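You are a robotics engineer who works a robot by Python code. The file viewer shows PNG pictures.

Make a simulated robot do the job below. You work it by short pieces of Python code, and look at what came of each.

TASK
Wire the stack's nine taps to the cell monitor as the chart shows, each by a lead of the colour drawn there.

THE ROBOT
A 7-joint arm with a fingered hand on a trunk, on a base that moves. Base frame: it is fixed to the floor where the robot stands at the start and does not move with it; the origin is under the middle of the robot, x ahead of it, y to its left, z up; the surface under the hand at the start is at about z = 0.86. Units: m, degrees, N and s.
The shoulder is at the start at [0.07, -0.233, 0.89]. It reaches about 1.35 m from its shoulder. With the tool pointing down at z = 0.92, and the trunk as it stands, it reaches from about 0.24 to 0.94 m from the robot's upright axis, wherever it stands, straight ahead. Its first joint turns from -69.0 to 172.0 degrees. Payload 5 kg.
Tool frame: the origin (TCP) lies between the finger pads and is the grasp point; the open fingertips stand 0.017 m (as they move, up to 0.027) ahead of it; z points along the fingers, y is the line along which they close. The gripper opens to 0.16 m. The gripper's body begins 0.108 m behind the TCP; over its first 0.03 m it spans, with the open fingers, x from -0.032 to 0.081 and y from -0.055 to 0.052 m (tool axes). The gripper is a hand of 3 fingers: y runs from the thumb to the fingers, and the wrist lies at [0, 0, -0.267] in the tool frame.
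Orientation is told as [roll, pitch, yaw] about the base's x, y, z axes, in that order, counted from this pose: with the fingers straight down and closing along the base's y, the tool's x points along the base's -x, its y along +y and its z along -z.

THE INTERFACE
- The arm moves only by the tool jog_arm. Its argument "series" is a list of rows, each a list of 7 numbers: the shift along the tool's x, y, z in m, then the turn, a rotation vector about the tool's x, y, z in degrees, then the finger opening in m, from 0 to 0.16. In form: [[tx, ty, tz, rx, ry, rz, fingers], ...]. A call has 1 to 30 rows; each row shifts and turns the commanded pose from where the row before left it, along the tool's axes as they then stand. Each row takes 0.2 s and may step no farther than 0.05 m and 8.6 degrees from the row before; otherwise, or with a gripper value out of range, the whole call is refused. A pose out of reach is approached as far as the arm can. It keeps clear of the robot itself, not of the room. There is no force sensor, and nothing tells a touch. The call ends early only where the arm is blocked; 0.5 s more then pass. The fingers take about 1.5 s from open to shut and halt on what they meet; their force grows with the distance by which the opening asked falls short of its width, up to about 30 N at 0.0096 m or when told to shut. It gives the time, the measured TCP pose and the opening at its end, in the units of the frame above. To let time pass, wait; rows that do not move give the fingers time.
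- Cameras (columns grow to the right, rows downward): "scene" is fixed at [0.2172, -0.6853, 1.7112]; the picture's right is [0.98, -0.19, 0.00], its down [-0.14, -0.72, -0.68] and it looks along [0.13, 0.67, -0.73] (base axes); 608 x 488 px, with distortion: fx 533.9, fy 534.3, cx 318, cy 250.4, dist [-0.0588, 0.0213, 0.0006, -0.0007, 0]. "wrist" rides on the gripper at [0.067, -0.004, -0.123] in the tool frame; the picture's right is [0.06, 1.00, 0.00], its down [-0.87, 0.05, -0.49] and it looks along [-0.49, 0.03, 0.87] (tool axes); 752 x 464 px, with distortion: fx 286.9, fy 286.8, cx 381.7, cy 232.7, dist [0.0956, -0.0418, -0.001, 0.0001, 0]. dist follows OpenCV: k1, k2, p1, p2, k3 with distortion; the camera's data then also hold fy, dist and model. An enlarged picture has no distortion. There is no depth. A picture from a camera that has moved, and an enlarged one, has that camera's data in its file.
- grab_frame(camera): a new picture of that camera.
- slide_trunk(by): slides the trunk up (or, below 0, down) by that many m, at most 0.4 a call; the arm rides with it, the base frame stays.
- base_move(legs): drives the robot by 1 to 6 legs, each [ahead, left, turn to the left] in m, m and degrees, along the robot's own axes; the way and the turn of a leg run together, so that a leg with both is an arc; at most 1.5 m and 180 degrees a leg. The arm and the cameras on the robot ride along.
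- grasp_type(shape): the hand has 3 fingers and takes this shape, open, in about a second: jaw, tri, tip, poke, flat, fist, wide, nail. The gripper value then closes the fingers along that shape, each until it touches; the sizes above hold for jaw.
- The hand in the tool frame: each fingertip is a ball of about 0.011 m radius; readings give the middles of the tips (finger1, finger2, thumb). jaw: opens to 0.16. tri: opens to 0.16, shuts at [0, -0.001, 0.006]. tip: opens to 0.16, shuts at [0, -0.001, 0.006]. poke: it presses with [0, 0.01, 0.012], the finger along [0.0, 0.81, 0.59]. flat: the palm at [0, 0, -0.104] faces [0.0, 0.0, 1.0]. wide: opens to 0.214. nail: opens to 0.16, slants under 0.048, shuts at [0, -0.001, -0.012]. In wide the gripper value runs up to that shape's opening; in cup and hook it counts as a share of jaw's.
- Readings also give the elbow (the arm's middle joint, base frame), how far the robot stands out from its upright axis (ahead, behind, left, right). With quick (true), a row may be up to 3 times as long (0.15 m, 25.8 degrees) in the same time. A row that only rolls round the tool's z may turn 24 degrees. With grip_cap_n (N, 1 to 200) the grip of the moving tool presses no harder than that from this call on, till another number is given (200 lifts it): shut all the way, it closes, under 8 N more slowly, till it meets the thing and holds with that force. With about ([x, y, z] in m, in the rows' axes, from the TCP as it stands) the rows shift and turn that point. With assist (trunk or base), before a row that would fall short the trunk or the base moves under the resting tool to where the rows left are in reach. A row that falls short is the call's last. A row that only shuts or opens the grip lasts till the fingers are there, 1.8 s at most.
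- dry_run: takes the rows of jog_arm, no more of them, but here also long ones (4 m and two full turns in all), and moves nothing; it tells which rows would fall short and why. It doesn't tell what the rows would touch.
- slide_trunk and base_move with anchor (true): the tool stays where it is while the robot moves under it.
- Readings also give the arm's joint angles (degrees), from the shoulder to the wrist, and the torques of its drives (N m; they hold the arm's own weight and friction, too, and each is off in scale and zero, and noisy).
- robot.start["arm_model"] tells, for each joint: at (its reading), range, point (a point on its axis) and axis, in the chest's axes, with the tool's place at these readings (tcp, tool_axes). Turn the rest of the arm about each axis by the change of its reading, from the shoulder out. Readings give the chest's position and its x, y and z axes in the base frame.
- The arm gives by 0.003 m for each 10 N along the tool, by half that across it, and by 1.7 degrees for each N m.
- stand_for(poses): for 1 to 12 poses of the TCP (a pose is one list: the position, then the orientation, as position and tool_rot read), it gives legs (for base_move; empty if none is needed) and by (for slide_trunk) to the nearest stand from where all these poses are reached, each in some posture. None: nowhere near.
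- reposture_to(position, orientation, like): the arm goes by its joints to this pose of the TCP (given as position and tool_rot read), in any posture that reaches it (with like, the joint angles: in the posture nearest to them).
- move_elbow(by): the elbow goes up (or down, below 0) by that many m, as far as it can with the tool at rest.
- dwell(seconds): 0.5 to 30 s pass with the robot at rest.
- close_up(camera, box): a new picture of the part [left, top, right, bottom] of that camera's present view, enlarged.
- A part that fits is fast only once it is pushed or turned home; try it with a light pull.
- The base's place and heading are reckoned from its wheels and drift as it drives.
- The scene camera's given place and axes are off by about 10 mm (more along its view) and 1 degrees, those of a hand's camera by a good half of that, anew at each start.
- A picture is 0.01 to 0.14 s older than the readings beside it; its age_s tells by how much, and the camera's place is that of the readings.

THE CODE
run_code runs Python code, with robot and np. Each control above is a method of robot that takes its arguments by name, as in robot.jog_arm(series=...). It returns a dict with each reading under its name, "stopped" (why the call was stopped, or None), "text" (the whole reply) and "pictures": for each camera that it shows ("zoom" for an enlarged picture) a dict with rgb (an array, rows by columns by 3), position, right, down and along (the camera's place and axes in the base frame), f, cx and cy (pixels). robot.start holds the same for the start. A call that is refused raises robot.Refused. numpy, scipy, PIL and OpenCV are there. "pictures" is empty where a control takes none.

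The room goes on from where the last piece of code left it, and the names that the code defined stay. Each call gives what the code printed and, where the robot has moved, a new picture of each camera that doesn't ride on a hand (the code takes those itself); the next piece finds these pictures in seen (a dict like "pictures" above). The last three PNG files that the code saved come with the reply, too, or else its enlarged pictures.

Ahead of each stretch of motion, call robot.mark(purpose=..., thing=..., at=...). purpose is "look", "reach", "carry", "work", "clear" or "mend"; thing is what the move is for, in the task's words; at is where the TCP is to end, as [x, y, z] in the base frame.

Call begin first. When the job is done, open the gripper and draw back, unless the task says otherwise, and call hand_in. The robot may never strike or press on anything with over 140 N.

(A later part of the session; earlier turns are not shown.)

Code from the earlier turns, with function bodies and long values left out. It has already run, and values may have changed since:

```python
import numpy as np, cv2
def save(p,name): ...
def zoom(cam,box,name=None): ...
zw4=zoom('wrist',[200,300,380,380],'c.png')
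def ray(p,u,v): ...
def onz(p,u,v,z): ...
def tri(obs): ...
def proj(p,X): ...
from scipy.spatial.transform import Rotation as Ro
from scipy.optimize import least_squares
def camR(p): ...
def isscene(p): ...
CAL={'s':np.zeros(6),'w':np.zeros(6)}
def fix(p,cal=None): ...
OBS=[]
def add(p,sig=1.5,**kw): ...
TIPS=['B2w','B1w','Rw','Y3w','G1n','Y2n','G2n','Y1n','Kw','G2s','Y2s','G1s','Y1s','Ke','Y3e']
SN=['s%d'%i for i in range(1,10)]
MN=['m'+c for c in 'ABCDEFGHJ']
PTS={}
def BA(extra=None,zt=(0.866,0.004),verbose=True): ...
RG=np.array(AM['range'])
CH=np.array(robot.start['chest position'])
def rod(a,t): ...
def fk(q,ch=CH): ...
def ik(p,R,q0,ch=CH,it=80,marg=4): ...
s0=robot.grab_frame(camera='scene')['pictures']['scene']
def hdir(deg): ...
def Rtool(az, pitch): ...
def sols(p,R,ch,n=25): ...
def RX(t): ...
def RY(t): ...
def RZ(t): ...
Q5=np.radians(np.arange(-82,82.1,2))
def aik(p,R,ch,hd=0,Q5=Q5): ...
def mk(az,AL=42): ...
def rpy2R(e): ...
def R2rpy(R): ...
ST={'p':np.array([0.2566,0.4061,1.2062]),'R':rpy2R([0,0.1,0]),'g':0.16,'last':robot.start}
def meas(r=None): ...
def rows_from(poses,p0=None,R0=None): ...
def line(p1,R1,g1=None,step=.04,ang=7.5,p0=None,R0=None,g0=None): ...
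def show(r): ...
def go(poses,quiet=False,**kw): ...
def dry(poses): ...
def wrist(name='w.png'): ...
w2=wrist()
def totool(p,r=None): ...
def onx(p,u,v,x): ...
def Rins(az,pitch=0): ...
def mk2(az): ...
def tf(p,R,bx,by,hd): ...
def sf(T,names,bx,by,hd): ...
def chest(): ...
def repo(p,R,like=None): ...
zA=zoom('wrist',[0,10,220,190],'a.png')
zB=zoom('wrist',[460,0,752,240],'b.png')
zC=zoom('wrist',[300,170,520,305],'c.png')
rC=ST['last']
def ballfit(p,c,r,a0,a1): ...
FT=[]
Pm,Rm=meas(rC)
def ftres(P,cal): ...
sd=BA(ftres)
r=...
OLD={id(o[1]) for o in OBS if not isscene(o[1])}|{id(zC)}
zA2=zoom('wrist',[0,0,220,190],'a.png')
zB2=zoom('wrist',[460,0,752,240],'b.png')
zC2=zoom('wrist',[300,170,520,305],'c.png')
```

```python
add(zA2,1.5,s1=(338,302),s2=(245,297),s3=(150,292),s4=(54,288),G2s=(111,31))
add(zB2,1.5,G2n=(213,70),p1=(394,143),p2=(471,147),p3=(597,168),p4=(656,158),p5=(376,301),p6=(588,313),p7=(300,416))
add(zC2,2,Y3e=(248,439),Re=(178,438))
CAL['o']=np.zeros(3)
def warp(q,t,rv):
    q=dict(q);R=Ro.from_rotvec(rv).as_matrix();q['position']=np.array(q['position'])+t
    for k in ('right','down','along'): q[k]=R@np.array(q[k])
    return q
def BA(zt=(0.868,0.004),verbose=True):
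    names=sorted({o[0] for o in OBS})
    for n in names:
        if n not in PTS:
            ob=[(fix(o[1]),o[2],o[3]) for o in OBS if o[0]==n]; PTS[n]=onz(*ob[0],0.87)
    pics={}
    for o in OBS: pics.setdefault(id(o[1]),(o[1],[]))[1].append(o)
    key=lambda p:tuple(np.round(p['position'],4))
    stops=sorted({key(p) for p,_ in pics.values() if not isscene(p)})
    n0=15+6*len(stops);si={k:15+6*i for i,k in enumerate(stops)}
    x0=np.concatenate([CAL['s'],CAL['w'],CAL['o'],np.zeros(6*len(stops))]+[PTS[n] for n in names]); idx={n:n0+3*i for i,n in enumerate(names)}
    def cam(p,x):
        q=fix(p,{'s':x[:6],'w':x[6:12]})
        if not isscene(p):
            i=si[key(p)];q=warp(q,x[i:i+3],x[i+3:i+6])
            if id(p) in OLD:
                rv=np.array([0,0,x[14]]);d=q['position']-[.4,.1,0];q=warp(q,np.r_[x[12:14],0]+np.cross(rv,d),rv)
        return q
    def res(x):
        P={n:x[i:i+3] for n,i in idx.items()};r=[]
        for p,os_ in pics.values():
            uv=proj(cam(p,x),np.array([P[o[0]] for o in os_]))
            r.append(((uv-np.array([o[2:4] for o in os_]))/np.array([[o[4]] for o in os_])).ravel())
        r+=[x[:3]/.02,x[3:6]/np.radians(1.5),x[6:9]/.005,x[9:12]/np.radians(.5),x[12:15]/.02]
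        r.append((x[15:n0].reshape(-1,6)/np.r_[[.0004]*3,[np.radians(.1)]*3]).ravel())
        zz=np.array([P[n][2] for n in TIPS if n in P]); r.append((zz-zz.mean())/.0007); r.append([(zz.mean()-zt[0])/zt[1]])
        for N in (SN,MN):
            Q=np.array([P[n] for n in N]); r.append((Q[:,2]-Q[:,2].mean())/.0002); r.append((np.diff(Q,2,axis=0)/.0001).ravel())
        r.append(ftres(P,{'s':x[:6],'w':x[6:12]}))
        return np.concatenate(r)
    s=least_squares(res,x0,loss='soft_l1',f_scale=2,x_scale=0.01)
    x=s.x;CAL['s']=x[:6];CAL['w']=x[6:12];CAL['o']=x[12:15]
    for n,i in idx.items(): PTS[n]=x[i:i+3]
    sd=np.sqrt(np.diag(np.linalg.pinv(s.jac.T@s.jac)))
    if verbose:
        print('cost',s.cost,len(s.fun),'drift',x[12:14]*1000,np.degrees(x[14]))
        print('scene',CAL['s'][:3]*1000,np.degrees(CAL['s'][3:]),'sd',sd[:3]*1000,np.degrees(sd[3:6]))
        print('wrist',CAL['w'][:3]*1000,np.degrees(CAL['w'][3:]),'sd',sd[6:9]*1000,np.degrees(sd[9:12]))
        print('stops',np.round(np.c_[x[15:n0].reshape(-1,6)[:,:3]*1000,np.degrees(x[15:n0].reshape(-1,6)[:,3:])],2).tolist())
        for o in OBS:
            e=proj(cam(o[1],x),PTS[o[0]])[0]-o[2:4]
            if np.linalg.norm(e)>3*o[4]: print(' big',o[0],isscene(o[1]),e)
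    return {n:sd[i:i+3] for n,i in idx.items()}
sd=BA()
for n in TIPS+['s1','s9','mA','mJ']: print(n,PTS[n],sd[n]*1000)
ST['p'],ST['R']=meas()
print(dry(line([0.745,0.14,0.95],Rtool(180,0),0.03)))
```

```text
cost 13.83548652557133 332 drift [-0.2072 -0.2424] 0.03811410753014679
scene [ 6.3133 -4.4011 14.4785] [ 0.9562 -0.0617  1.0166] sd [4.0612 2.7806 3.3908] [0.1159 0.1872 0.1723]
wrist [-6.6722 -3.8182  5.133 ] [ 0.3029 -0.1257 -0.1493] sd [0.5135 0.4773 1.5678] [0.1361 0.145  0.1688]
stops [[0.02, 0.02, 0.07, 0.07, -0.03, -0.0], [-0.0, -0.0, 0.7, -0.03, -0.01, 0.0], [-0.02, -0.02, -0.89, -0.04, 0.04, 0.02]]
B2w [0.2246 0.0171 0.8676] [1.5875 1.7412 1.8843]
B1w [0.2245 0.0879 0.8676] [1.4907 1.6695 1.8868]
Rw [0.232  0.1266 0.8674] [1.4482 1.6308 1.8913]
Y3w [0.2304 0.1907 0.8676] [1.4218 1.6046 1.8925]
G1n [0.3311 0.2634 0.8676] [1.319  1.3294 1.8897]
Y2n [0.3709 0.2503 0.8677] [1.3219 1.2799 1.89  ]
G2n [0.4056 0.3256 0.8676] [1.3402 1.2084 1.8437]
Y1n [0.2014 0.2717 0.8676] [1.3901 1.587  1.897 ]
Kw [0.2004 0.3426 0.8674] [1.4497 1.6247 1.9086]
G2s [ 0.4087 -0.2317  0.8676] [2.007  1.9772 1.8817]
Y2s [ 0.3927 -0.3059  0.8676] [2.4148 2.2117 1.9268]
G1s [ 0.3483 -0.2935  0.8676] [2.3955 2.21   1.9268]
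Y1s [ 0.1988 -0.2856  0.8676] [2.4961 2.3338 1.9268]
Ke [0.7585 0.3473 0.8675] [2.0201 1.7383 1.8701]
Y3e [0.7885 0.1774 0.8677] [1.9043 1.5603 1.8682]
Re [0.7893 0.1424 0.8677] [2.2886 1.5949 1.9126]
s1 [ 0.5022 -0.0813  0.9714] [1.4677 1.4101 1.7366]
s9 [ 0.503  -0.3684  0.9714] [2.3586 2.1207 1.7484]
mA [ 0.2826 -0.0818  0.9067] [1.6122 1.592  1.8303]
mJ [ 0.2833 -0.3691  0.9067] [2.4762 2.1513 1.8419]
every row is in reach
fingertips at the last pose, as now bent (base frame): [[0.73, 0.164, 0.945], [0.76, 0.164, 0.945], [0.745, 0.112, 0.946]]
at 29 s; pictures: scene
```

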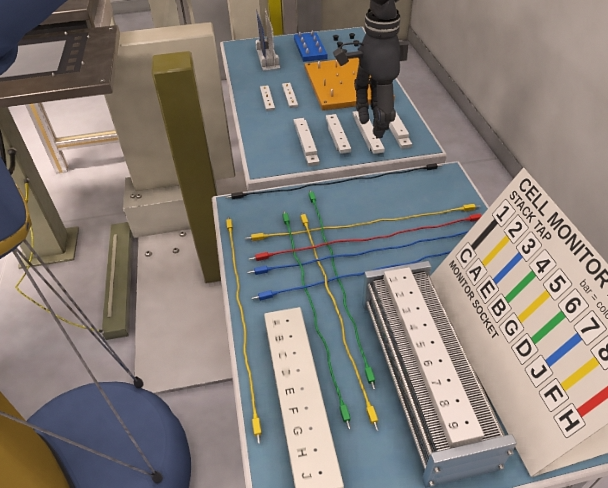

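```python
def longrows(way):
    out=[];p0,R0=ST['p'],ST['R']
    for p,R in way:
        out+=line(p,R,0.02,step=.3,ang=60,p0=p0,R0=R0,g0=.02);p0,R0=np.array(p,float),R
    return out
def hov(n,az,h=.06): return (PTS[n]+[0,0,.027+h],Rins(az))
pick=[([.4,.16,1.05],Rtool(270,0)),([.272,.127,.95],Rtool(0,0)),([.272,.127,.879],Rtool(0,0))]
print(dry(longrows(pick)))
for n,az in [('mH',147),('s9',147),('mJ',220),('mA',147),('s1',147)]:
    way=pick+[([.27,.12,1.05],Rtool(0,0)),([.3,.05,1.25],Rtool(-20,50)),hov(n,az),hov(n,az,0)]
    print(n,dry(longrows(way)).split('\n')[0])
```

```text
every row is in reach
fingertips at the last pose, as now bent (base frame): [[0.287, 0.102, 0.873], [0.257, 0.102, 0.873], [0.272, 0.154, 0.874]]
mH would fall short: row 7, 8, 9, 10 (row 7: joint 4 at its end (1 is at the shoulder); short by 0.141 m and 36.0 degrees; another posture of the arm reaches the last pose; with assist the robot looks for a place from which the rows are in reach)
s9 would fall short: row 7, 8, 9, 10 (row 7: joint 4 at its end (1 is at the shoulder); short by 0.141 m and 36.0 degrees; another posture of the arm reaches the last pose; with assist the robot looks for a place from which the rows are in reach)
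mJ would fall short: row 7, 8, 9, 10 (row 7: joint 4 at its end (1 is at the shoulder); short by 0.141 m and 36.0 degrees; another posture of the arm reaches the last pose; with assist the robot looks for a place from which the rows are in reach)
mA would fall short: row 7, 8, 9 (row 7: joint 4 at its end (1 is at the shoulder); short by 0.141 m and 36.0 degrees; another posture of the arm reaches the last pose; with assist the robot looks for a place from which the rows are in reach)
s1 would fall short: row 7, 8, 9, 10 (row 7: joint 4 at its end (1 is at the shoulder); short by 0.141 m and 36.0 degrees; another posture of the arm reaches the last pose; with assist the robot looks for a place from which the rows are in reach)
at 29 s; pictures: scene
```

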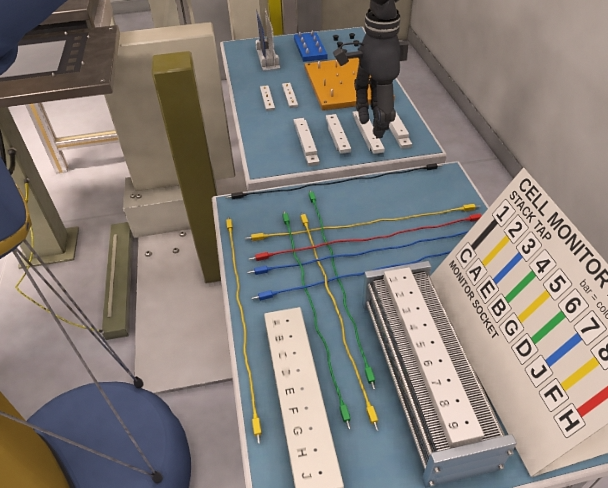

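```python
HD=29.3
def post(p,R,n=6,m=4):
    a=aik(np.array(p,float),R,chest(),HD);a=a[(a[:,10]>m)]
    a=a[np.argsort(a[:,2])]
    for row in a[::max(1,len(a)//n)]: print('    ',np.round(row[:7]).astype(int),np.round(row[7:10],2),round(row[10]))
for nm,p,R in [('pick',[.272,.127,.879],Rtool(0,0)),('up',[.35,.1,1.3],Rtool(0,0)),('30',[.42,0,1.15],Rtool(-10,30)),('60',[.42,-.15,1.08],Rtool(-20,60)),('mH',*hov('mH',147,0)),('mJ220',*hov('mJ',220,0)),('s9',*hov('s9',147,0)),('mA',*hov('mA',147,0)),('s1',*hov('s1',147,0))]:
    print(nm);post(p,R,8)
```

```text
pick
     [ 105   40 -142  126  -48  -13  -75] [ 0.41 -0.16  1.52] 5
     [ 102   42 -137  126  -52  -14  -75] [ 0.4  -0.18  1.5 ] 10
     [  99   44 -132  126  -56  -15  -76] [ 0.4  -0.2   1.48] 15
     [  95   47 -127  126  -60  -16  -77] [ 0.4  -0.22  1.45] 18
     [  91   48 -121  125  -64  -17  -78] [ 0.4  -0.24  1.43] 19
     [  87   50 -115  125  -68  -17  -78] [ 0.39 -0.25  1.4 ] 16
     [  82   51 -109  125  -72  -18  -79] [ 0.38 -0.26  1.37] 12
     [  77   52 -102  125  -76  -19  -79] [ 0.38 -0.27  1.34] 8
up
     [ 150   46 -141  126  -66   30  -82] [ 0.24 -0.31  1.78] 6
     [ 148   48 -136  126  -70   29  -82] [ 0.26 -0.31  1.76] 11
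     [ 144   50 -131  126  -74   28  -83] [ 0.27 -0.32  1.74] 10
     [ 141   52 -126  126  -78   27  -83] [ 0.28 -0.33  1.71] 6
     [-23 142  27 127 -54  32 -80] [ 0.2  -0.27  1.84] 5
     [-25 139  31 127 -58  31 -81] [ 0.21 -0.29  1.82] 8
     [-27 137  35 126 -62  30 -81] [ 0.23 -0.3   1.8 ] 10
     [-30 134  39 126 -66  30 -82] [ 0.24 -0.31  1.78] 13
     [-32 132  44 126 -70  29 -82] [ 0.26 -0.31  1.76] 14
     [-36 130  49 126 -74  28 -83] [ 0.27 -0.32  1.74] 10
     [-39 128  54 126 -78  27 -83] [ 0.28 -0.33  1.71] 6
30
     [ 134   55 -142  138  -76  -21  -65] [ 0.3  -0.34  1.65] 5
     [-33 142  14 139 -52 -20 -64] [ 0.26 -0.24  1.79] 5
     [-35 139  17 139 -56 -20 -65] [ 0.27 -0.26  1.77] 5
     [-36 136  21 139 -60 -20 -65] [ 0.28 -0.28  1.75] 5
     [-38 133  24 139 -64 -21 -65] [ 0.28 -0.3   1.73] 5
     [-40 130  29 139 -68 -21 -65] [ 0.29 -0.32  1.71] 5
     [-42 128  33 139 -72 -21 -65] [ 0.3  -0.33  1.68] 5
     [-46 125  38 138 -76 -21 -65] [ 0.3  -0.34  1.65] 6
60
mH
     [-42  23  -4 124  78 -12 103] [-0.32 -0.43  1.03] 6
     [-42  18   0 125  72 -11 102] [-0.35 -0.4   1.01] 12
     [-42  13   5 125  66  -9 101] [-0.37 -0.36  1.  ] 18
     [-41   8   9 125  60  -8 100] [-0.4  -0.32  0.99] 19
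     [-40   4  13 126  54  -7  99] [-0.42 -0.28  0.99] 18
     [-39  -1  17 126  48  -6  98] [-0.43 -0.24  0.98] 18
     [-37  -6  21 126  42  -5  97] [-0.44 -0.2   0.97] 17
     [-36 -10  25 126  36  -4  96] [-0.44 -0.16  0.97] 13
     [-33 -14  30 126  30  -3  94] [-0.44 -0.11  0.96] 9
     [-31 -18  34 126  24  -3  93] [-0.44 -0.07  0.96] 5
mJ220
     [-62  27  40 105 -10  44 130] [-0.38 -0.53  1.18] 4
     [-59  24  43 105 -18  44 127] [-0.39 -0.51  1.15] 7
     [-56  21  47 105 -26  43 123] [-0.39 -0.48  1.13] 10
     [-52  19  50 104 -34  42 120] [-0.39 -0.46  1.1 ] 14
     [-49  16  54 104 -42  40 116] [-0.39 -0.43  1.07] 17
     [-45  14  58 103 -50  38 113] [-0.38 -0.41  1.04] 21
     [-40  12  63 102 -58  36 110] [-0.37 -0.38  1.01] 26
     [-36  10  67 101 -66  33 108] [-0.35 -0.35  0.98] 18
     [-31   8  73 100 -74  29 105] [-0.32 -0.32  0.96] 10
s9
     [-26  42  -3 114  78 -34 105] [-0.09 -0.48  1.04] 6
     [-25  29   9 115  64 -28 101] [-0.16 -0.41  0.98] 20
     [-21  17  19 116  50 -23  96] [-0.2  -0.31  0.93] 28
     [-16   5  30 117  36 -20  91] [-0.21 -0.2   0.89] 27
     [ -8  -5  41 117  22 -17  85] [-0.2  -0.09  0.88] 18
     [  1 -13  54 117   8 -16  79] [-0.16  0.02  0.88] 10
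     [ 50 -19 115 116 -46 -22  56] [0.14 0.25 1.08] 4
     [ 61 -12 129 115 -60 -26  51] [0.23 0.23 1.15] 11
     [ 70  -3 143 114 -74 -32  46] [0.3  0.18 1.22] 4
mA
     [-25   2 -17 123  78   4  80] [-0.32 -0.19  0.91] 6
     [-25   0 -16 123  76   4  80] [-0.33 -0.18  0.91] 8
     [-26  -1 -14 123  74   5  80] [-0.34 -0.17  0.92] 10
     [-26  -3 -13 123  72   5  80] [-0.35 -0.16  0.92] 12
     [-26  -4 -12 124  70   6  79] [-0.36 -0.15  0.92] 14
     [-27  -6 -11 124  68   6  79] [-0.37 -0.14  0.92] 16
     [-27  -7  -9 124  66   7  79] [-0.37 -0.12  0.92] 16
     [-27  -9  -8 124  64   7  78] [-0.38 -0.11  0.93] 14
     [-27 -10  -7 124  62   7  78] [-0.39 -0.1   0.93] 13
     [-28 -12  -5 124  60   8  78] [-0.4  -0.09  0.93] 11
     [-28 -13  -4 124  58   8  77] [-0.4  -0.08  0.94] 10
     [-28 -15  -3 124  56   9  77] [-0.41 -0.07  0.94] 8
     [-28 -16  -1 124  54   9  77] [-0.41 -0.05  0.94] 7
     [-28 -18   0 124  52   9  76] [-0.42 -0.04  0.95] 5
s1
     [ -4  11 -11 114  78 -14  75] [-0.09 -0.17  0.88] 6
     [ -4   8  -8 114  74 -12  74] [-0.11 -0.15  0.88] 10
     [ -5   5  -5 114  70 -11  73] [-0.13 -0.12  0.88] 14
     [ -5   1  -2 115  66  -9  72] [-0.15 -0.1   0.87] 18
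     [ -5  -2   1 115  62  -8  71] [-0.16 -0.07  0.87] 21
     [ -5  -5   4 115  58  -7  70] [-0.18 -0.04  0.88] 18
     [ -4  -8   7 116  54  -6  69] [-0.19 -0.02  0.88] 15
     [ -4 -12  10 116  50  -5  68] [-0.2   0.01  0.88] 11
     [ -3 -15  14 116  46  -4  67] [-0.2   0.04  0.89] 8
     [ -2 -18  17 116  42  -3  66] [-0.21  0.06  0.9 ] 5
at 29 s; pictures: none, as the robot has not moved
```

```python
def post2(p,R,ch,hd,n=4,m=2):
    a=aik(np.array(p,float),R,ch,hd);a=a[(a[:,10]>m)&(a[:,2]>-75)&(a[:,2]<75)&(a[:,1]<100)]
    a=a[np.argsort(a[:,2])]
    for row in a[::max(1,len(a)//n)]: print('    ',np.round(row[:7]).astype(int),np.round(row[7:10],2),round(row[10]))
ch=chest()+[0,0,.11]
for nm,p,R in [('Rw',[.272,.127,.879],Rtool(0,0)),('Rw up',[.272,.127,.93],Rtool(0,0)),('Rw up30',[.29,.127,1.0],Rtool(0,30)),('B2w',[.262,.02,.879],Rtool(0,0)),('mid',[.38,.04,.879],Rtool(-70,0)),('Y1n',[.2,.235,.879],Rtool(-90,0)),('Re',[.75,.14,.879],Rtool(180,0)),('Ke',[.72,.35,.879],Rtool(180,0)),('high',[.5,.1,1.3],Rtool(-20,70)),('mH',*hov('mH',147,0)),('mJ220',*hov('mJ',220,0)),('mA',*hov('mA',147,0))]:
    print(nm);post2(p,R,ch,HD)
```

```text
Rw
     [  -6   10   -9  118   24 -113  107] [-0.11 -0.17  0.99] 2
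     [  -6    5   -3  119   12 -112  112] [-0.15 -0.14  0.99] 3
     [  -7    0    3  119    0 -112  117] [-0.17 -0.1   0.99] 3
     [  -6   -5    8  119  -12 -112  122] [-0.19 -0.05  0.99] 3
     [  -5  -11   14  118  -24 -113  126] [-0.2  -0.    0.99] 2
Rw up
Rw up30
     [  26   51  -73  134   50 -103  143] [ 0.21 -0.36  1.21] 10
     [   2   41  -39  135   18 -101  150] [ 0.07 -0.37  1.11] 9
     [  -8   25  -16  135  -14 -101  157] [-0.06 -0.3   1.03] 9
     [ -10    6    1  135  -46 -102  164] [-0.17 -0.16  0.99] 8
     [  -5  -15   19  134  -78 -105  169] [-0.22  0.02  1.  ] 3
B2w
     [ 42  62 -74 121 -76 -32 -99] [ 0.27 -0.4   1.33] 8
     [ -13    6    5  123   20 -112   97] [-0.19 -0.18  0.99] 3
     [ -11   -2   14  123    2 -112  104] [-0.22 -0.11  0.99] 3
     [  -9  -10   23  123  -16 -112  110] [-0.23 -0.03  0.99] 3
mid
     [ 48  59 -73 107 -76 -25 -39] [ 0.29 -0.37  1.34] 8
     [  -1    9    5  111   24 -113  162] [-0.07 -0.15  0.99] 2
     [   0    7    8  111   18 -113  165] [-0.08 -0.13  0.99] 2
     [   0    5   11  111   12 -112  168] [-0.09 -0.11  0.99] 3
Y1n
     [  -2   11  -25  118   24 -113 -147] [-0.09 -0.16  0.99] 2
     [  -5    6  -19  118   12 -112 -142] [-0.13 -0.13  0.99] 3
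     [  -6    1  -13  119    0 -112 -137] [-0.16 -0.1   0.98] 3
     [  -7   -4   -8  118  -12 -112 -133] [-0.19 -0.06  0.99] 3
     [  -7   -9   -2  118  -24 -113 -128] [-0.22 -0.02  0.99] 2
Re
     [ 68  27 -75  27 -74 -13  25] [ 0.38 -0.04  1.36] 10
     [ 48  17   8  37 -60 -84 -19] [ 0.3  -0.02  1.21] 24
     [ 41  10  11  51   4 -93 -79] [0.25 0.02 1.15] 22
     [ 41  11  14  50 -20 -93 -58] [0.25 0.01 1.16] 22
Ke
     [ 62   8 -16  14 -52 -67 -11] [0.33 0.11 1.32] 12
     [ 52   5   1  33 -26 -85 -39] [0.28 0.1  1.23] 28
     [ 50   1   2  37  10 -87 -73] [0.26 0.13 1.21] 24
     [ 52   0   3  33  26 -85 -88] [0.26 0.15 1.23] 23
     [  63   -3   19   14   52  -67 -116] [0.29 0.19 1.32] 12
high
     [ 20 -20  -3 130  80 -28  20] [-0.05  0.19  1.07] 3
mH
     [-38  23  -9 109  80  -9 114] [-0.29 -0.41  1.11] 4
     [-38  12   2 111  66  -3 111] [-0.36 -0.34  1.09] 18
     [-37   1  13 112  52   2 107] [-0.4  -0.25  1.08] 24
     [-34  -9  23 113  38   6 102] [-0.43 -0.16  1.06] 14
     [-29 -18  35 113  24   8  97] [-0.42 -0.06  1.06] 5
mJ220
     [-49  67 -34  85  80  28 168] [-0.04 -0.6   1.37] 4
     [-61  47   6  91  40  46 150] [-0.22 -0.6   1.33] 5
     [-57  31  27  93   0  50 129] [-0.32 -0.53  1.26] 9
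     [-46  19  45  91 -40  46 107] [-0.35 -0.44  1.16] 20
     [-26   9  70  85 -80  28  90] [-0.29 -0.3   1.05] 4
mA
     [-24   3 -18 108  80   5  94] [-0.3  -0.19  1.02] 4
     [-25  -3 -11 109  72   9  93] [-0.34 -0.15  1.02] 12
     [-26  -9  -5 110  64  12  91] [-0.37 -0.11  1.03] 14
     [-26 -14   0 110  56  14  89] [-0.4  -0.06  1.04] 9
     [-26 -20   6 111  48  17  86] [-0.41 -0.02  1.06] 3
at 29 s; pictures: none, as the robot has not moved
```

```python
Q5F=np.radians(np.arange(-83,83.1,1.))
def dp(poses,ch,hd,q0=None,jump=14):
    prev=None;hist=[]
    for p,R in poses:
        a=aik(np.array(p,float),R,ch,hd,Q5F)
        if not len(a): return -1,None
        if prev is None:
            v=a[:,10].copy()
            if q0 is not None: v[np.abs(a[:,:7]-q0).max(1)>30]=-1
            bp=None
        else:
            D=np.abs(a[:,None,:7]-prev[0][None,:,:7]).max(2)
            V=np.where(D<jump,np.minimum(prev[1][None,:],a[:,10:11])-1e-4*D,-1);bp=V.argmax(1);v=V.max(1)
        hist.append((a,bp));prev=(a,v)
    k=prev[1].argmax();best=prev[1][k];path=[]
    for a,bp in hist[::-1]:
        path.append(a[k]);k=bp[k] if bp is not None else k
    return best,np.array(path[::-1])
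def wp(way,n=10):
    way=np.array(way,float);out=[]
    for a,b in zip(way[:-1],way[1:]):
        for t in np.arange(n)/n:
            c=a+(b-a)*t;out.append((c[:3],Rtool(c[3],c[4])))
    out.append((way[-1][:3],Rtool(*way[-1][3:])));return out
qp=np.array([91,48,-121,125,-64,-17,-78.])
res=[]
for dz in (0,.10):
  for mx in (.4,.5,.58):
    for my in (-.2,0,.15):
      for mz in (1.05,1.15):
        for maz in (-70,-30,10):
          for mp in (45,75):
            way=[[.272,.127,.95,0,0],[mx,my,mz,maz,mp],[.283,-.333,1.0,-33,90]]
            b,path=dp(wp(way,22),chest()+[0,0,dz],HD,qp,jump=25)
            res.append((round(b,1),dz,mx,my,mz,maz,mp))
res.sort(reverse=True);print(res[:15])
```

```text
[(np.float64(-1.0), 0.1, 0.58, 0.15, 1.15, 10, 75), (np.float64(-1.0), 0.1, 0.58, 0.15, 1.15, 10, 45), (np.float64(-1.0), 0.1, 0.58, 0.15, 1.15, -30, 75), (np.float64(-1.0), 0.1, 0.58, 0.15, 1.15, -30, 45), (-1, 0.1, 0.58, 0.15, 1.15, -70, 75), (-1, 0.1, 0.58, 0.15, 1.15, -70, 45), (np.float64(-1.0), 0.1, 0.58, 0.15, 1.05, 10, 75), (np.float64(-1.0), 0.1, 0.58, 0.15, 1.05, 10, 45), (np.float64(-1.0), 0.1, 0.58, 0.15, 1.05, -30, 75), (np.float64(-1.0), 0.1, 0.58, 0.15, 1.05, -30, 45), (-1, 0.1, 0.58, 0.15, 1.05, -70, 75), (-1, 0.1, 0.58, 0.15, 1.05, -70, 45), (np.float64(-1.0), 0.1, 0.58, 0, 1.15, 10, 75), (np.float64(-1.0), 0.1, 0.58, 0, 1.15, 10, 45), (np.float64(-1.0), 0.1, 0.58, 0, 1.15, -30, 75)]
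at 29 s; pictures: none, as the robot has not moved
```

```python
def fam(p,R,ch,hd,ins):
    a=aik(p,R,ch,hd,Q5[::2]);k=(a[:,2]<-40)&(a[:,9]>1.08)&(a[:,1]<100)
    if ins: k&=a[:,6]<30
    return a[k]
for az in (150,205):
  T=mk2(az);[T.pop(k) for k in ('Y1s','G1s','G2s','s5','mE')];res=[]
  for bx in (-.3,-.4,-.5):
    for by in (-.4,-.25,-.1,.1,.25):
      for hd in (-40,-20,0,20,40,60):
        for dz in (0,.15,.3,.45,.6):
          ch=CH+[bx,by,dz];ms=[];q7=[]
          for n,(p,R) in T.items():
            a=fam(p,R,ch,hd,n[0] in 'sm' and n!='mid')
            ms.append(a[:,10].max() if len(a) else -1); q7.append(a[a[:,10].argmax(),6] if len(a) else 0)
          res.append((round(min(ms)),int(sum(m>5 for m in ms)),bx,by,hd,dz,np.round(ms).astype(int).tolist(),np.round(q7).astype(int).tolist()))
  print(az,list(T))
  for r_ in sorted(res,key=lambda r:(-r[1],-r[0]))[:10]: print('  ',r_)
  print(' best for insertion only')
  for r_ in sorted(res,key=lambda r:-min(r[6][:4]))[:6]: print('  ',r_)
```

```text
150 ['mJ', 'mA', 's9', 's1', 'Rw', 'B2w', 'Kw', 'Re', 'Ke', 'G2n', 'Y1n', 'mid']
   (-1, 9, -0.3, 0.1, 20, 0.45, [-1, -1, 5, -1, 14, 8, 25, 18, 16, 22, 15, 18], [0, 0, -86, 0, -72, -80, -59, 54, 60, 9, 32, -20])
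   (-1, 9, -0.3, 0.25, 0, 0.3, [-1, -1, -1, 7, 14, 11, 22, 11, 6, 24, 10, 18], [0, 0, 0, -145, -87, -97, -69, 40, 44, 1, 20, -34])
   (-1, 9, -0.4, 0.1, 40, 0.45, [-1, -1, 13, -1, 14, 10, 22, 16, 14, 18, 14, 10], [0, 0, -69, 0, -82, -92, -66, 46, 49, 2, 24, -31])
   (-1, 9, -0.4, 0.25, 40, 0.6, [-1, -1, -1, 6, 22, 22, 22, 23, 22, 25, 17, 26], [0, 0, 0, -97, -105, -118, -80, 38, 47, -12, 2, -51])
   (-1, 9, -0.5, 0.1, 0, 0.3, [13, -1, 11, 15, 22, 22, 16, -1, -1, 14, 26, 21], [-103, 0, -158, -155, -96, -102, -90, 0, 0, -24, 5, -40])
   (-1, 8, -0.3, -0.1, 40, 0.45, [-1, -1, -1, -1, 19, 9, 23, 18, 6, 22, 22, 18], [0, 0, 0, 0, -58, -61, -54, 64, 64, 17, 42, -3])
   (-1, 8, -0.3, -0.1, 60, 0.6, [-1, -1, -1, -1, 20, 13, 24, 26, 22, 25, 22, 21], [0, 0, 0, 0, -65, -73, -56, 65, 67, 15, 38, -12])
   (-1, 8, -0.3, 0.1, 40, 0.6, [-1, -1, 1, -1, 16, 12, 22, 26, 23, 24, 16, 21], [0, 0, -71, 0, -80, -92, -61, 56, 66, 7, 29, -28])
   (-1, 8, -0.3, 0.1, 60, 0.6, [-1, -1, 6, -1, 10, 8, 19, 26, 26, 25, 9, -1], [0, 0, -81, 0, -84, -99, -60, 56, 68, 6, 28, 0])
   (-1, 8, -0.3, 0.25, -40, 0, [13, 1, 19, 14, 20, 26, 5, -1, -1, -1, 17, 19], [-133, -16, -117, -65, -108, -115, -86, 0, 0, 0, -3, -53])
 best for insertion only
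   (-1, 5, -0.5, 0.25, -40, 0.15, [17, 11, 25, 19, 4, 11, -1, -1, -1, -1, 2, -1], [-153, -161, -138, -153, -131, -132, 0, 0, 0, 0, -29, 0])
   (-1, 4, -0.5, 0.1, -40, 0.3, [15, 11, 22, 6, -1, 2, -1, -1, -1, -1, -1, -1], [-82, -150, -147, -164, 0, -128, 0, 0, 0, 0, 0, 0])
   (-1, 8, -0.5, 0.1, -20, 0.6, [10, 6, 9, 17, 12, 21, -1, -1, -1, -1, 7, 14], [-56, -128, -163, -130, -121, -120, 0, 0, 0, 0, -23, -65])
   (-1, 7, -0.4, 0.25, -40, 0.15, [4, 14, 24, 26, 12, 19, -1, -1, -1, -1, 8, 11], [-159, -158, -148, -145, -116, -120, 0, 0, 0, 0, -14, -61])
   (-1, 3, -0.5, -0.1, -20, 0.6, [9, 3, 13, 3, -1, 6, -1, -1, -1, -1, -1, -1], [-112, -137, -121, -163, 0, -124, 0, 0, 0, 0, 0, 0])
   (-1, 7, -0.5, 0.1, -20, 0.45, [14, 3, 14, 24, 13, 21, -1, -1, -1, -1, 7, 15], [-77, -137, -158, -147, -113, -112, 0, 0, 0, 0, -14, -53])
205 ['mJ', 'mA', 's9', 's1', 'Rw', 'B2w', 'Kw', 'Re', 'Ke', 'G2n', 'Y1n', 'mid']
   (-1, 8, -0.3, -0.25, 40, 0.3, [-1, -1, -1, 5, 22, 17, 23, 8, -1, 20, 25, 18], [0, 0, 0, -90, -54, -53, -55, 59, 0, 17, 43, 6])
   (-1, 8, -0.3, -0.1, 40, 0.45, [-1, -1, -1, -1, 19, 9, 23, 18, 6, 22, 22, 18], [0, 0, 0, 0, -58, -61, -54, 64, 64, 17, 42, -3])
   (-1, 8, -0.3, -0.1, 60, 0.6, [-1, -1, -1, -1, 20, 13, 24, 26, 22, 25, 22, 21], [0, 0, 0, 0, -65, -73, -56, 65, 67, 15, 38, -12])
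   (-1, 8, -0.3, 0.1, 20, 0.45, [-1, -1, -1, -1, 14, 8, 25, 18, 16, 22, 15, 18], [0, 0, 0, 0, -72, -80, -59, 54, 60, 9, 32, -20])
   (-1, 8, -0.3, 0.1, 40, 0.6, [-1, -1, -1, -1, 16, 12, 22, 26, 23, 24, 16, 21], [0, 0, 0, 0, -80, -92, -61, 56, 66, 7, 29, -28])
   (-1, 8, -0.3, 0.25, 0, 0.3, [-1, -1, -1, -1, 14, 11, 22, 11, 6, 24, 10, 18], [0, 0, 0, 0, -87, -97, -69, 40, 44, 1, 20, -34])
   (-1, 8, -0.3, 0.25, 20, 0.6, [-1, -1, -1, -1, 19, 17, 22, 22, 22, 24, 15, 23], [0, 0, 0, 0, -95, -110, -73, 46, 54, -4, 13, -42])
   (-1, 8, -0.3, 0.25, 40, 0.6, [-1, -1, -1, -1, 12, 12, 17, 26, 26, 24, 8, 21], [0, 0, 0, 0, -100, -115, -70, 48, 62, -2, 14, -46])
   (-1, 8, -0.4, 0.1, 40, 0.45, [-1, -1, -1, -1, 14, 10, 22, 16, 14, 18, 14, 10], [0, 0, 0, 0, -82, -92, -66, 46, 49, 2, 24, -31])
   (-1, 8, -0.4, 0.25, -40, 0, [10, 9, 18, 21, 12, 18, -1, -1, -1, -1, 10, 9], [-162, -163, -148, -151, -121, -124, 0, 0, 0, 0, -16, -68])
 best for insertion only
   (-1, 4, -0.5, -0.25, -20, 0, [14, 16, 23, 20, -1, -1, -1, -1, -1, -1, -1, -1], [-157, -110, -149, -142, 0, 0, 0, 0, 0, 0, 0, 0])
   (-1, 4, -0.5, 0.1, -40, 0, [13, 16, 20, 23, -1, -1, -1, -1, -1, -1, -1, -1], [-159, -153, -146, -148, 0, 0, 0, 0, 0, 0, 0, 0])
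   (-1, 4, -0.5, -0.1, -40, 0, [15, 21, 24, 12, -1, -1, -1, -1, -1, -1, -1, -1], [-157, -150, -148, -152, 0, 0, 0, 0, 0, 0, 0, 0])
   (-1, 4, -0.4, -0.1, -40, 0, [10, 17, 22, 18, -1, -1, -1, -1, -1, -1, -1, -1], [-162, -140, -148, -148, 0, 0, 0, 0, 0, 0, 0, 0])
   (-1, 4, -0.5, -0.4, 0, 0, [10, 26, 24, 23, -1, -1, -1, -1, -1, -1, -1, -1], [-150, -106, -148, -120, 0, 0, 0, 0, 0, 0, 0, 0])
   (-1, 8, -0.4, 0.25, -40, 0, [10, 9, 18, 21, 12, 18, -1, -1, -1, -1, 10, 9], [-162, -163, -148, -151, -121, -124, 0, 0, 0, 0, -16, -68])
at 29 s; pictures: none, as the robot has not moved
```

```python
T=mk2(147);[T.pop(k) for k in ('Y1s','G1s','G2s','s5','mE')]
T['mid2']=(np.array([.5,.05,.877]),Rtool(-110,0))
res=[]
for bx in (-.33,-.4,-.47):
  for by in (-.1,.05,.15,.25):
    for hd in (-45,-30,-15,0,15,30):
      for dz in (.55,.65):
        ch=CH+[bx,by,dz];ms=[];q7=[]
        for n,(p,R) in T.items():
            a=aik(p,R,ch,hd,Q5[::2]);a=a[(np.abs(a[:,2])<70)&(a[:,1]<90)]
            m=np.minimum(a[:,:6]-RG[:6,0],RG[:6,1]-a[:,:6]).min(1)
            ms.append(m.max() if len(a) else -1); q7.append(a[m.argmax(),6] if len(a) else 0)
        mm=[m for m,n in zip(ms,T) if n not in('Re','Ke')]
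        res.append((round(min(mm)),bx,by,hd,dz,np.round(ms).astype(int).tolist(),np.round(q7).astype(int).tolist()))
print(list(T))
for r_ in sorted(res,key=lambda r:-r[0])[:16]: print('  ',r_)
```

```text
['mJ', 'mA', 's9', 's1', 'Rw', 'B2w', 'Kw', 'Re', 'Ke', 'G2n', 'Y1n', 'mid', 'mid2']
   (5, -0.47, 0.05, 0, 0.65, [34, 18, 34, 18, 8, 6, 5, -1, -1, 6, 8, 10, 18], [99, 89, 103, 95, 116, 108, 107, 0, 0, -83, -144, 172, -80])
   (5, -0.47, 0.15, 0, 0.65, [39, 23, 40, 22, 6, 5, 10, -1, -1, 10, 6, 9, 21], [104, 89, 106, 94, 109, 100, 123, 0, 0, -86, -151, 170, -94])
   (5, -0.47, 0.25, -15, 0.65, [44, 28, 42, 25, 8, 7, 9, -1, -1, 5, 6, 12, 14], [112, 95, 125, 107, 101, 92, 95, 0, 0, -87, -160, 163, -103])
   (4, -0.4, -0.1, 15, 0.65, [24, 10, 27, 12, 6, 4, 6, -1, -1, 10, 7, 7, 15], [91, 87, 88, 85, 130, 123, 116, 0, 0, -66, -130, -170, -133])
   (4, -0.4, 0.05, 0, 0.65, [34, 18, 34, 18, 5, 4, 9, -1, -1, 5, 5, 7, 15], [98, 87, 99, 89, 119, 110, 109, 0, 0, -155, -140, 171, -168])
   (4, -0.4, 0.25, -15, 0.65, [46, 30, 42, 26, 5, 5, 7, -1, -1, 6, 4, 8, 14], [111, 93, 114, 100, 102, 92, 120, 0, 0, -172, -158, 163, -93])
   (4, -0.47, -0.1, 15, 0.65, [26, 10, 29, 13, 9, 6, 4, -1, -1, 9, 9, 9, 22], [92, 88, 91, 90, 127, 120, 130, 0, 0, -88, -133, -170, -79])
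   (4, -0.47, -0.1, 30, 0.65, [24, 10, 30, 17, 6, 4, 12, -1, -1, 20, 6, 7, 15], [94, 86, 92, 85, 127, 119, 141, 0, 0, -86, -133, -171, -136])
   (4, -0.47, 0.05, 15, 0.65, [34, 18, 37, 22, 5, 4, 10, -1, -1, 14, 5, 7, 16], [101, 88, 99, 88, 116, 108, 133, 0, 0, -164, -143, 171, -90])
   (4, -0.47, 0.25, 0, 0.65, [46, 29, 46, 30, 6, 5, 7, -1, -1, 14, 4, 8, 22], [112, 94, 115, 98, 101, 92, 119, 0, 0, 171, -159, 162, -106])
   (3, -0.33, -0.1, 15, 0.65, [23, 9, 26, 10, 4, 3, 8, -1, -1, 8, 5, 5, 10], [91, 86, 87, 82, 134, 127, 115, 0, 0, -156, -125, -167, -131])
   (3, -0.33, 0.05, 0, 0.65, [34, 18, 34, 18, 4, 3, 8, -1, -1, 8, 4, 4, 11], [98, 86, 96, 85, 122, 112, 138, 0, 0, -171, -136, 171, -141])
   (3, -0.33, 0.15, -15, 0.65, [41, 25, 38, 21, 4, 3, 7, -1, -1, 4, 4, 6, 12], [103, 87, 105, 90, 112, 102, 130, 0, 0, -169, -147, 172, -170])
   (3, -0.33, 0.25, -15, 0.65, [45, 30, 44, 26, 3, 3, 5, -1, -1, 10, 3, 5, 13], [111, 92, 111, 92, 103, 92, 123, 0, 0, -172, -155, 163, -155])
   (3, -0.4, -0.1, 30, 0.65, [22, 10, 28, 14, 4, 3, 10, -1, -1, 14, 5, 4, 11], [95, 86, 89, 83, 130, 122, 145, 0, 0, -137, -129, -171, -135])
   (3, -0.4, 0.05, 15, 0.65, [32, 18, 35, 20, 4, 3, 7, -1, -1, 12, 4, 4, 11], [100, 87, 96, 84, 119, 110, 136, 0, 0, -145, -139, 171, -143])
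at 29 s; pictures: none, as the robot has not moved
```

```python
T=mk2(147);[T.pop(k) for k in ('Y1s','G1s','G2s','s5','mE')]
T['mid2']=(np.array([.5,.05,.877]),Rtool(-110,0))
for n in ('mJ','mA'): T[n+'h']=(T[n][0]+[-.02,.02,.08],T[n][1])
res=[]
for bx in (-.33,-.42,-.5):
  for by in (-.2,-.05,.1,.2):
    for hd in (30,45,60,75,90,105,120):
      for dz in (.25,.4,.55,.65):
        ch=CH+[bx,by,dz];ms=[];q7=[]
        for n,(p,R) in T.items():
            a=aik(p,R,ch,hd,Q5[::2]);a=a[(a[:,2]>20)&(a[:,1]<95)&((a[:,9]>1.05)|(a[:,7]<0.03))]
            ms.append(a[:,10].max() if len(a) else -1); q7.append(a[a[:,10].argmax(),6] if len(a) else 0)
        mm=[m for m,n in zip(ms,T) if n not in('Re','Ke')]
        res.append((round(min(mm)),bx,by,hd,dz,np.round(ms).astype(int).tolist(),np.round(q7).astype(int).tolist()))
print(list(T))
for r_ in sorted(res,key=lambda r:-r[0])[:20]: print('  ',r_)
```

```text
['mJ', 'mA', 's9', 's1', 'Rw', 'B2w', 'Kw', 'Re', 'Ke', 'G2n', 'Y1n', 'mid', 'mid2', 'mJh', 'mAh']
   (18, -0.5, 0.2, 60, 0.65, [24, 21, 38, 33, 22, 20, 19, -1, -1, 24, 22, 22, 22, 20, 18], [129, 106, 120, 100, -65, -76, -43, 0, 0, 47, 34, 2, 56, 86, 97])
   (16, -0.5, 0.1, 60, 0.65, [24, 18, 38, 30, 22, 21, 16, -1, -1, 25, 17, 22, 22, 21, 16], [124, 98, 118, 92, -54, -66, -33, 0, 0, 57, 45, 11, 61, 117, 88])
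   (15, -0.5, 0.1, 60, 0.55, [22, 18, 38, 30, 25, 25, 16, 26, 20, 26, 19, 26, 26, 20, 15], [118, 88, 111, 82, -62, -75, -39, -71, -71, 51, 38, 2, 55, 112, 76])
   (15, -0.5, 0.2, 60, 0.55, [21, 21, 37, 34, 25, 26, 20, 26, 26, 26, 19, 26, 26, 21, 15], [86, 97, 116, 91, -73, -85, -50, -70, -47, 41, 26, -8, 48, 92, 87])
   (15, -0.5, 0.2, 75, 0.55, [18, 17, 34, 31, 26, 28, 24, 26, 26, 26, 18, 37, 35, 18, 15], [99, 106, 97, 100, -80, -92, -57, -66, -36, 33, 18, -21, 24, 102, 96])
   (14, -0.42, 0.2, 60, 0.65, [18, 17, 32, 28, 19, 20, 15, 30, 29, 23, 18, 20, 22, 15, 14], [132, 107, 123, 99, -70, -108, -43, -39, -27, 44, 32, -5, 49, 91, 98])
   (14, -0.5, 0.1, 75, 0.55, [17, 14, 33, 30, 25, 25, 25, 26, 26, 26, 19, 31, 28, 16, 14], [90, 94, 83, 89, -70, -82, -44, -60, -45, 45, 31, -19, 47, 94, 83])
   (14, -0.5, 0.1, 75, 0.65, [18, 14, 32, 29, 20, 24, 22, -1, -1, 22, 20, 24, 21, 15, 14], [132, 104, 83, 98, -61, -95, -36, 0, 0, 51, 39, -24, 58, 90, 95])
   (14, -0.5, 0.2, 75, 0.65, [18, 18, 33, 30, 26, 33, 22, -1, 26, 22, 18, 31, 28, 17, 14], [95, 114, 95, 107, -95, -99, -48, 0, -80, 43, 27, -26, 15, 96, 105])
   (12, -0.5, -0.2, 90, 0.55, [13, 13, 30, 29, 26, 26, 26, -1, -1, 26, 26, 27, 27, 13, 12], [75, 50, 67, 41, -41, -55, -17, 0, 0, 69, 61, 19, 67, 74, 46])
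   (12, -0.5, -0.2, 105, 0.55, [12, 18, 28, 34, 32, 29, 26, -1, -1, 27, 26, 40, 42, 12, 18], [85, 60, 83, 56, -59, -62, -23, 0, 0, 61, 52, 9, 56, 82, 53])
   (12, -0.5, -0.05, 90, 0.55, [13, 14, 30, 30, 27, 25, 26, 25, -1, 26, 24, 35, 35, 13, 12], [89, 63, 83, 54, -60, -72, -34, -81, 0, 54, 42, -4, 41, 90, 60])
   (11, -0.42, 0.1, 60, 0.65, [19, 14, 32, 26, 21, 18, 11, 30, 31, 23, 13, 22, 22, 16, 12], [125, 99, 118, 92, -57, -72, -34, -37, -31, 55, 45, 5, 55, 118, 89])
   (11, -0.5, -0.2, 105, 0.65, [12, 17, 27, 32, 27, 34, 22, -1, -1, 21, 21, 34, 33, 11, 16], [87, 64, 85, 63, -65, -70, -15, 0, 0, 73, 62, 4, 48, 85, 60])
   (11, -0.5, -0.05, 60, 0.55, [22, 14, 34, 25, 21, 24, 11, -1, -1, 23, 12, 26, 26, 16, 12], [101, 78, 96, 73, -46, -58, -25, 0, 0, 66, 54, 17, 67, 92, 67])
   (11, -0.5, -0.05, 60, 0.65, [22, 14, 34, 25, 20, 22, 11, -1, -1, 24, 12, 23, 23, 20, 12], [110, 90, 104, 84, -39, -49, -20, 0, 0, 72, 59, 24, 73, 101, 80])
   (11, -0.5, -0.05, 75, 0.55, [18, 13, 33, 26, 25, 24, 22, 25, -1, 26, 24, 26, 26, 16, 11], [111, 82, 106, 77, -52, -66, -28, -78, 0, 60, 50, 11, 61, 101, 70])
   (11, -0.5, -0.05, 90, 0.65, [14, 13, 28, 28, 21, 29, 22, -1, -1, 22, 21, 28, 27, 11, 11], [128, 65, 85, 60, -79, -83, -25, 0, 0, 62, 50, -11, 32, 88, 63])
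   (11, -0.5, 0.1, 90, 0.55, [13, 13, 28, 30, 26, 27, 26, 26, 26, 29, 19, 38, 39, 11, 13], [101, 77, 100, 68, -77, -88, -52, -75, -45, 18, 23, -12, 37, 104, 75])
   (11, -0.5, 0.1, 90, 0.65, [14, 13, 28, 28, 31, 34, 20, -1, 13, 21, 22, 35, 36, 11, 11], [97, 77, 99, 73, -84, -90, -43, 0, -78, 47, 9, -14, 32, 100, 76])
at 29 s; pictures: none, as the robot has not moved
```

```python
def ch_at(bx,by,hd,z): return np.array([bx+.0055*np.cos(np.radians(hd)),by+.0055*np.sin(np.radians(hd)),z])
def dp2(poses,ch,hd,jump=25):
    prev=None;hist=[]
    for p,R in poses:
        a=aik(np.array(p,float),R,ch,hd,Q5F);a=a[(a[:,2]>-30)&(a[:,1]<95)&((a[:,9]>1.02)|(a[:,7]<0.05))]
        if not len(a): return -1,None
        if prev is None: v=a[:,10].copy();bp=None
        else:
            D=np.abs(a[:,None,:7]-prev[0][None,:,:7]).max(2)
            V=np.where(D<jump,np.minimum(prev[1][None,:],a[:,10:11])-1e-4*D*D,-1);bp=V.argmax(1);v=V.max(1)
        hist.append((a,bp));prev=(a,v)
    k=prev[1].argmax();best=prev[1][k];path=[]
    for a,bp in hist[::-1]:
        path.append(a[k]);k=bp[k] if bp is not None else k
    return best,np.array(path[::-1])
for st in [(-.47,.13,60,1.46),(-.47,.13,68,1.46),(-.47,.18,65,1.46),(-.47,.18,75,1.46),(-.47,.13,65,1.52)]:
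    ch=ch_at(*st);out=[]
    for way in ([[.272,.127,.88,0,0],[.272,.127,.95,0,0],[.42,0,1.1,-15,45],[.283,-.333,1.0,-33,90]],
                [[.272,.127,.88,0,0],[.33,.1,1.3,0,0],[.45,-.1,1.2,-15,45],[.5,-.37,1.05,-33,90]],
                [[.38,.03,.88,-80,0],[.38,.03,.95,-80,0],[.38,-.03,1.05,-55,45],[.283,-.082,.98,-33,90]],
                [[.2,.24,.88,-90,0],[.3,.25,1.25,-90,0],[.45,0,1.2,-60,45],[.5,-.33,1.05,-33,90]],
                [[.75,.1,.88,-180,0],[.7,.1,1.,-180,0],[.52,0,1.15,-100,45],[.5,-.3,1.05,-33,90]],
                [[.283,-.37,1.,-33,90],[.283,-.37,1.0,0,90],[.283,-.37,.935,40,90]]):
        b,path=dp2(wp(way,16),ch,st[2]);out.append(round(b,1))
        if st==(-.47,.18,65,1.46) and path is not None: print(np.round(path[::8],2))
    print(st,out)
```

```text
(-0.47, 0.13, 60, 1.46) [np.float64(8.3), np.float64(13.7), np.float64(12.9), np.float64(15.2), np.float64(1.3), np.float64(18.7)]
(-0.47, 0.13, 68, 1.46) [np.float64(-1.0), np.float64(14.1), np.float64(13.6), np.float64(13.4), np.float64(2.2), np.float64(16.8)]
[[  90.63   23.59  122.16  120.3    61.    -15.17  -74.77    0.22    0.5     1.45   23.  ]
 [  93.85   23.21  118.84  122.68   62.    -12.73  -76.79    0.21    0.5     1.48   21.32]
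 [  94.58   21.61  114.15  124.68   66.    -10.73  -78.08    0.2     0.51    1.49   18.  ]
 [  93.59   23.58  105.83  130.23   70.    -30.58  -78.15    0.22    0.49    1.48   13.77]
 [  86.45   22.3   101.35  131.41   66.    -51.39  -63.48    0.21    0.5     1.42   12.59]
 [ 137.9    62.96  111.5   131.23    5.    -85.53  -70.77    0.31    0.08    1.62   12.77]
 [ 163.11   86.81   81.8   115.65   20.   -110.22  -83.59    0.28   -0.1     1.46    4.78]]
[[ 90.63  23.59 122.16 120.3   61.   -15.17 -74.77   0.22   0.5    1.45  23.  ]
 [108.9   20.89 100.12 126.91  66.     4.24 -82.12   0.19   0.49   1.62  17.09]
 [126.32  14.7   82.52 122.8   67.    27.24 -80.5    0.12   0.46   1.78  17.  ]
 [120.84  24.71  80.91 127.52  67.    -3.58 -85.8    0.19   0.42   1.72  16.48]
 [108.24  35.83  88.64 126.94  68.   -38.6  -82.13   0.27   0.37   1.6   16.  ]
 [ 76.28  36.54 118.46 120.58   0.   -70.04  -4.24   0.28   0.37   1.34  23.42]
 [ 22.73  19.19 124.99  99.67 -29.   -24.47  69.81   0.04   0.22   0.97  22.01]]
[[ 94.43  38.08 120.46 105.8   57.    -5.18   3.62   0.29   0.37   1.47  26.54]
 [ 98.8   37.71 117.04 108.04  57.    -2.85   1.8    0.29   0.37   1.51  27.  ]
 [103.04  37.08 113.56 110.02  57.    -0.4    0.22   0.28   0.37   1.54  27.  ]
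 [ 84.86  19.09 104.49 117.78  58.   -11.05   0.11   0.19   0.52   1.4   26.  ]
 [ 54.23   4.76  87.81 125.94  66.   -28.52   8.09   0.04   0.52   1.14  18.  ]
 [ -2.74  -6.33  57.47 130.16  69.   -38.73  55.75  -0.26   0.16   0.9   13.84]
 [-33.4   -7.84  38.45 123.58  61.   -13.97  95.06  -0.4   -0.09   0.98  15.16]]
[[ 88.86   6.77 123.48 127.24  63.   -20.39  25.59   0.09   0.61   1.43  16.76]
 [101.73   4.7  104.14 131.52  71.    -1.01  20.41   0.08   0.61   1.56  12.48]
 [117.76   2.08  91.07 126.63  71.    20.71  23.05   0.03   0.57   1.72  13.  ]
 [105.79   5.01  89.3  121.72  58.    16.6    6.21   0.08   0.6    1.61  22.28]
 [ 94.43   9.04  93.89 121.68  39.    -3.05  -4.93   0.12   0.59   1.5   22.32]
 [ 75.06  18.85 112.31 121.2    6.   -34.59  10.72   0.18   0.51   1.31  22.8 ]
 [ 38.53  25.65 134.2  101.72 -41.   -29.61  57.02   0.14   0.3    1.06  12.8 ]]
[[  24.54   48.25   61.19   40.98  -30.    -94.23  -66.34    0.24    0.11    1.15   20.77]
 [  26.02   44.78   67.39   52.36  -38.   -105.21  -61.93    0.23    0.13    1.13    9.79]
 [  29.41   42.     70.76   61.93  -40.   -115.    -63.01    0.22    0.16    1.12    0.  ]
 [ 134.42   54.41  138.13   69.27  -23.     60.39   31.72    0.3     0.17    1.65    8.87]
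 [ 125.19   32.84  127.54   93.79  -21.     41.88    4.16    0.23    0.36    1.7    19.46]
 [ -37.37   39.53   59.26  107.21  -40.   -114.98 -148.86    0.02   -0.23    1.12    0.02]
 [  57.89   39.47  146.77  102.08  -59.    -39.48   41.44    0.25    0.3     1.21    0.23]]
[[  7.35  -3.58 126.91 112.6  -30.   -15.17  94.33  -0.21   0.2    0.9   19.42]
 [ -3.69  -3.7  128.09 107.52 -47.    -7.84 105.86  -0.26   0.1    0.9   18.91]
 [-17.27  -3.69 122.88  99.61 -56.     5.28 112.3   -0.31  -0.02   0.93  19.31]
 [-36.37  -1.29 106.19  84.05 -58.    29.06 111.    -0.35  -0.17   1.01  21.71]
 [-51.38  11.11  88.21  61.75 -69.    54.04  95.13  -0.27  -0.3    1.12  14.62]]
(-0.47, 0.18, 65, 1.46) [np.float64(4.8), np.float64(15.6), np.float64(13.8), np.float64(12.4), np.float64(-1.0), np.float64(14.6)]
(-0.47, 0.18, 75, 1.46) [np.float64(5.7), np.float64(8.5), np.float64(14.1), np.float64(11.3), np.float64(-1.0), np.float64(10.0)]
(-0.47, 0.13, 65, 1.52) [np.float64(12.3), np.float64(14.5), np.float64(14.0), np.float64(16.0), np.float64(-1.0), np.float64(17.2)]
at 29 s; pictures: none, as the robot has not moved
```

```python
for p in ([.3,.1,1.02],[.36,.03,1.05],[.4,0,1.1]):
  print(p)
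  for st in [(-.3248,.0868,29.3,1.437),(-.4,.11,46,1.437),(-.47,.13,62,1.437)]:
    a=aik(np.array(p),Rtool(0,0),ch_at(*st),st[2]);a=a[(a[:,2]>20)&(a[:,1]<95)]
    if len(a):
        row=a[a[:,10].argmax()];print('   ',st,np.round(row[:7]).astype(int),np.round(row[7:10],2),round(row[10]))
F=fix(s0)
print('post base',onz(F,212,281,0),[onz(F,172,58,z) for z in (.9,1.,1.1)])
print(tri([(fix(w2),722,186),(F,154,57)]),tri([(fix(w2),672,93),(F,110,82)]))
```

```text
[0.3, 0.1, 1.02]
    (-0.4, 0.11, 46, 1.437) [109 -10 119 131  58  -1 -70] [0.15 0.43 1.61] 13
    (-0.47, 0.13, 62, 1.437) [105  15 108 126  64   0 -76] [0.17 0.46 1.57] 18
[0.36, 0.03, 1.05]
    (-0.3248, 0.0868, 29.3, 1.437) [125 -16 141 129  40   6 -70] [0.19 0.26 1.73] 6
    (-0.4, 0.11, 46, 1.437) [108  -2 111 125  64   3 -74] [0.2  0.38 1.59] 19
    (-0.47, 0.13, 62, 1.437) [114  24 105 119  58   8 -80] [0.22 0.37 1.63] 25
[0.4, 0, 1.1]
    (-0.3248, 0.0868, 29.3, 1.437) [129 -13 137 126  40  13 -73] [0.2  0.22 1.77] 10
    (-0.4, 0.11, 46, 1.437) [115   2 110 121  60  11 -76] [0.22 0.33 1.66] 23
    (-0.47, 0.13, 62, 1.437) [122  27 102 114  54  15 -81] [0.22 0.32 1.69] 30
post base [0.0703 0.8635 0.    ] [array([0.0895, 1.0547, 0.9   ]), array([0.1065, 0.8396, 1.    ]), array([0.1234, 0.6245, 1.1   ])]
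(array([0.0744, 0.7686, 1.0305]), [np.float64(0.014061435373142459), np.float64(0.014061435373142644)]) (array([-0.056 ,  0.7339,  0.9936]), [np.float64(0.009698365658176925), np.float64(0.009698365658176979)])
at 29 s; pictures: none, as the robot has not moved
```

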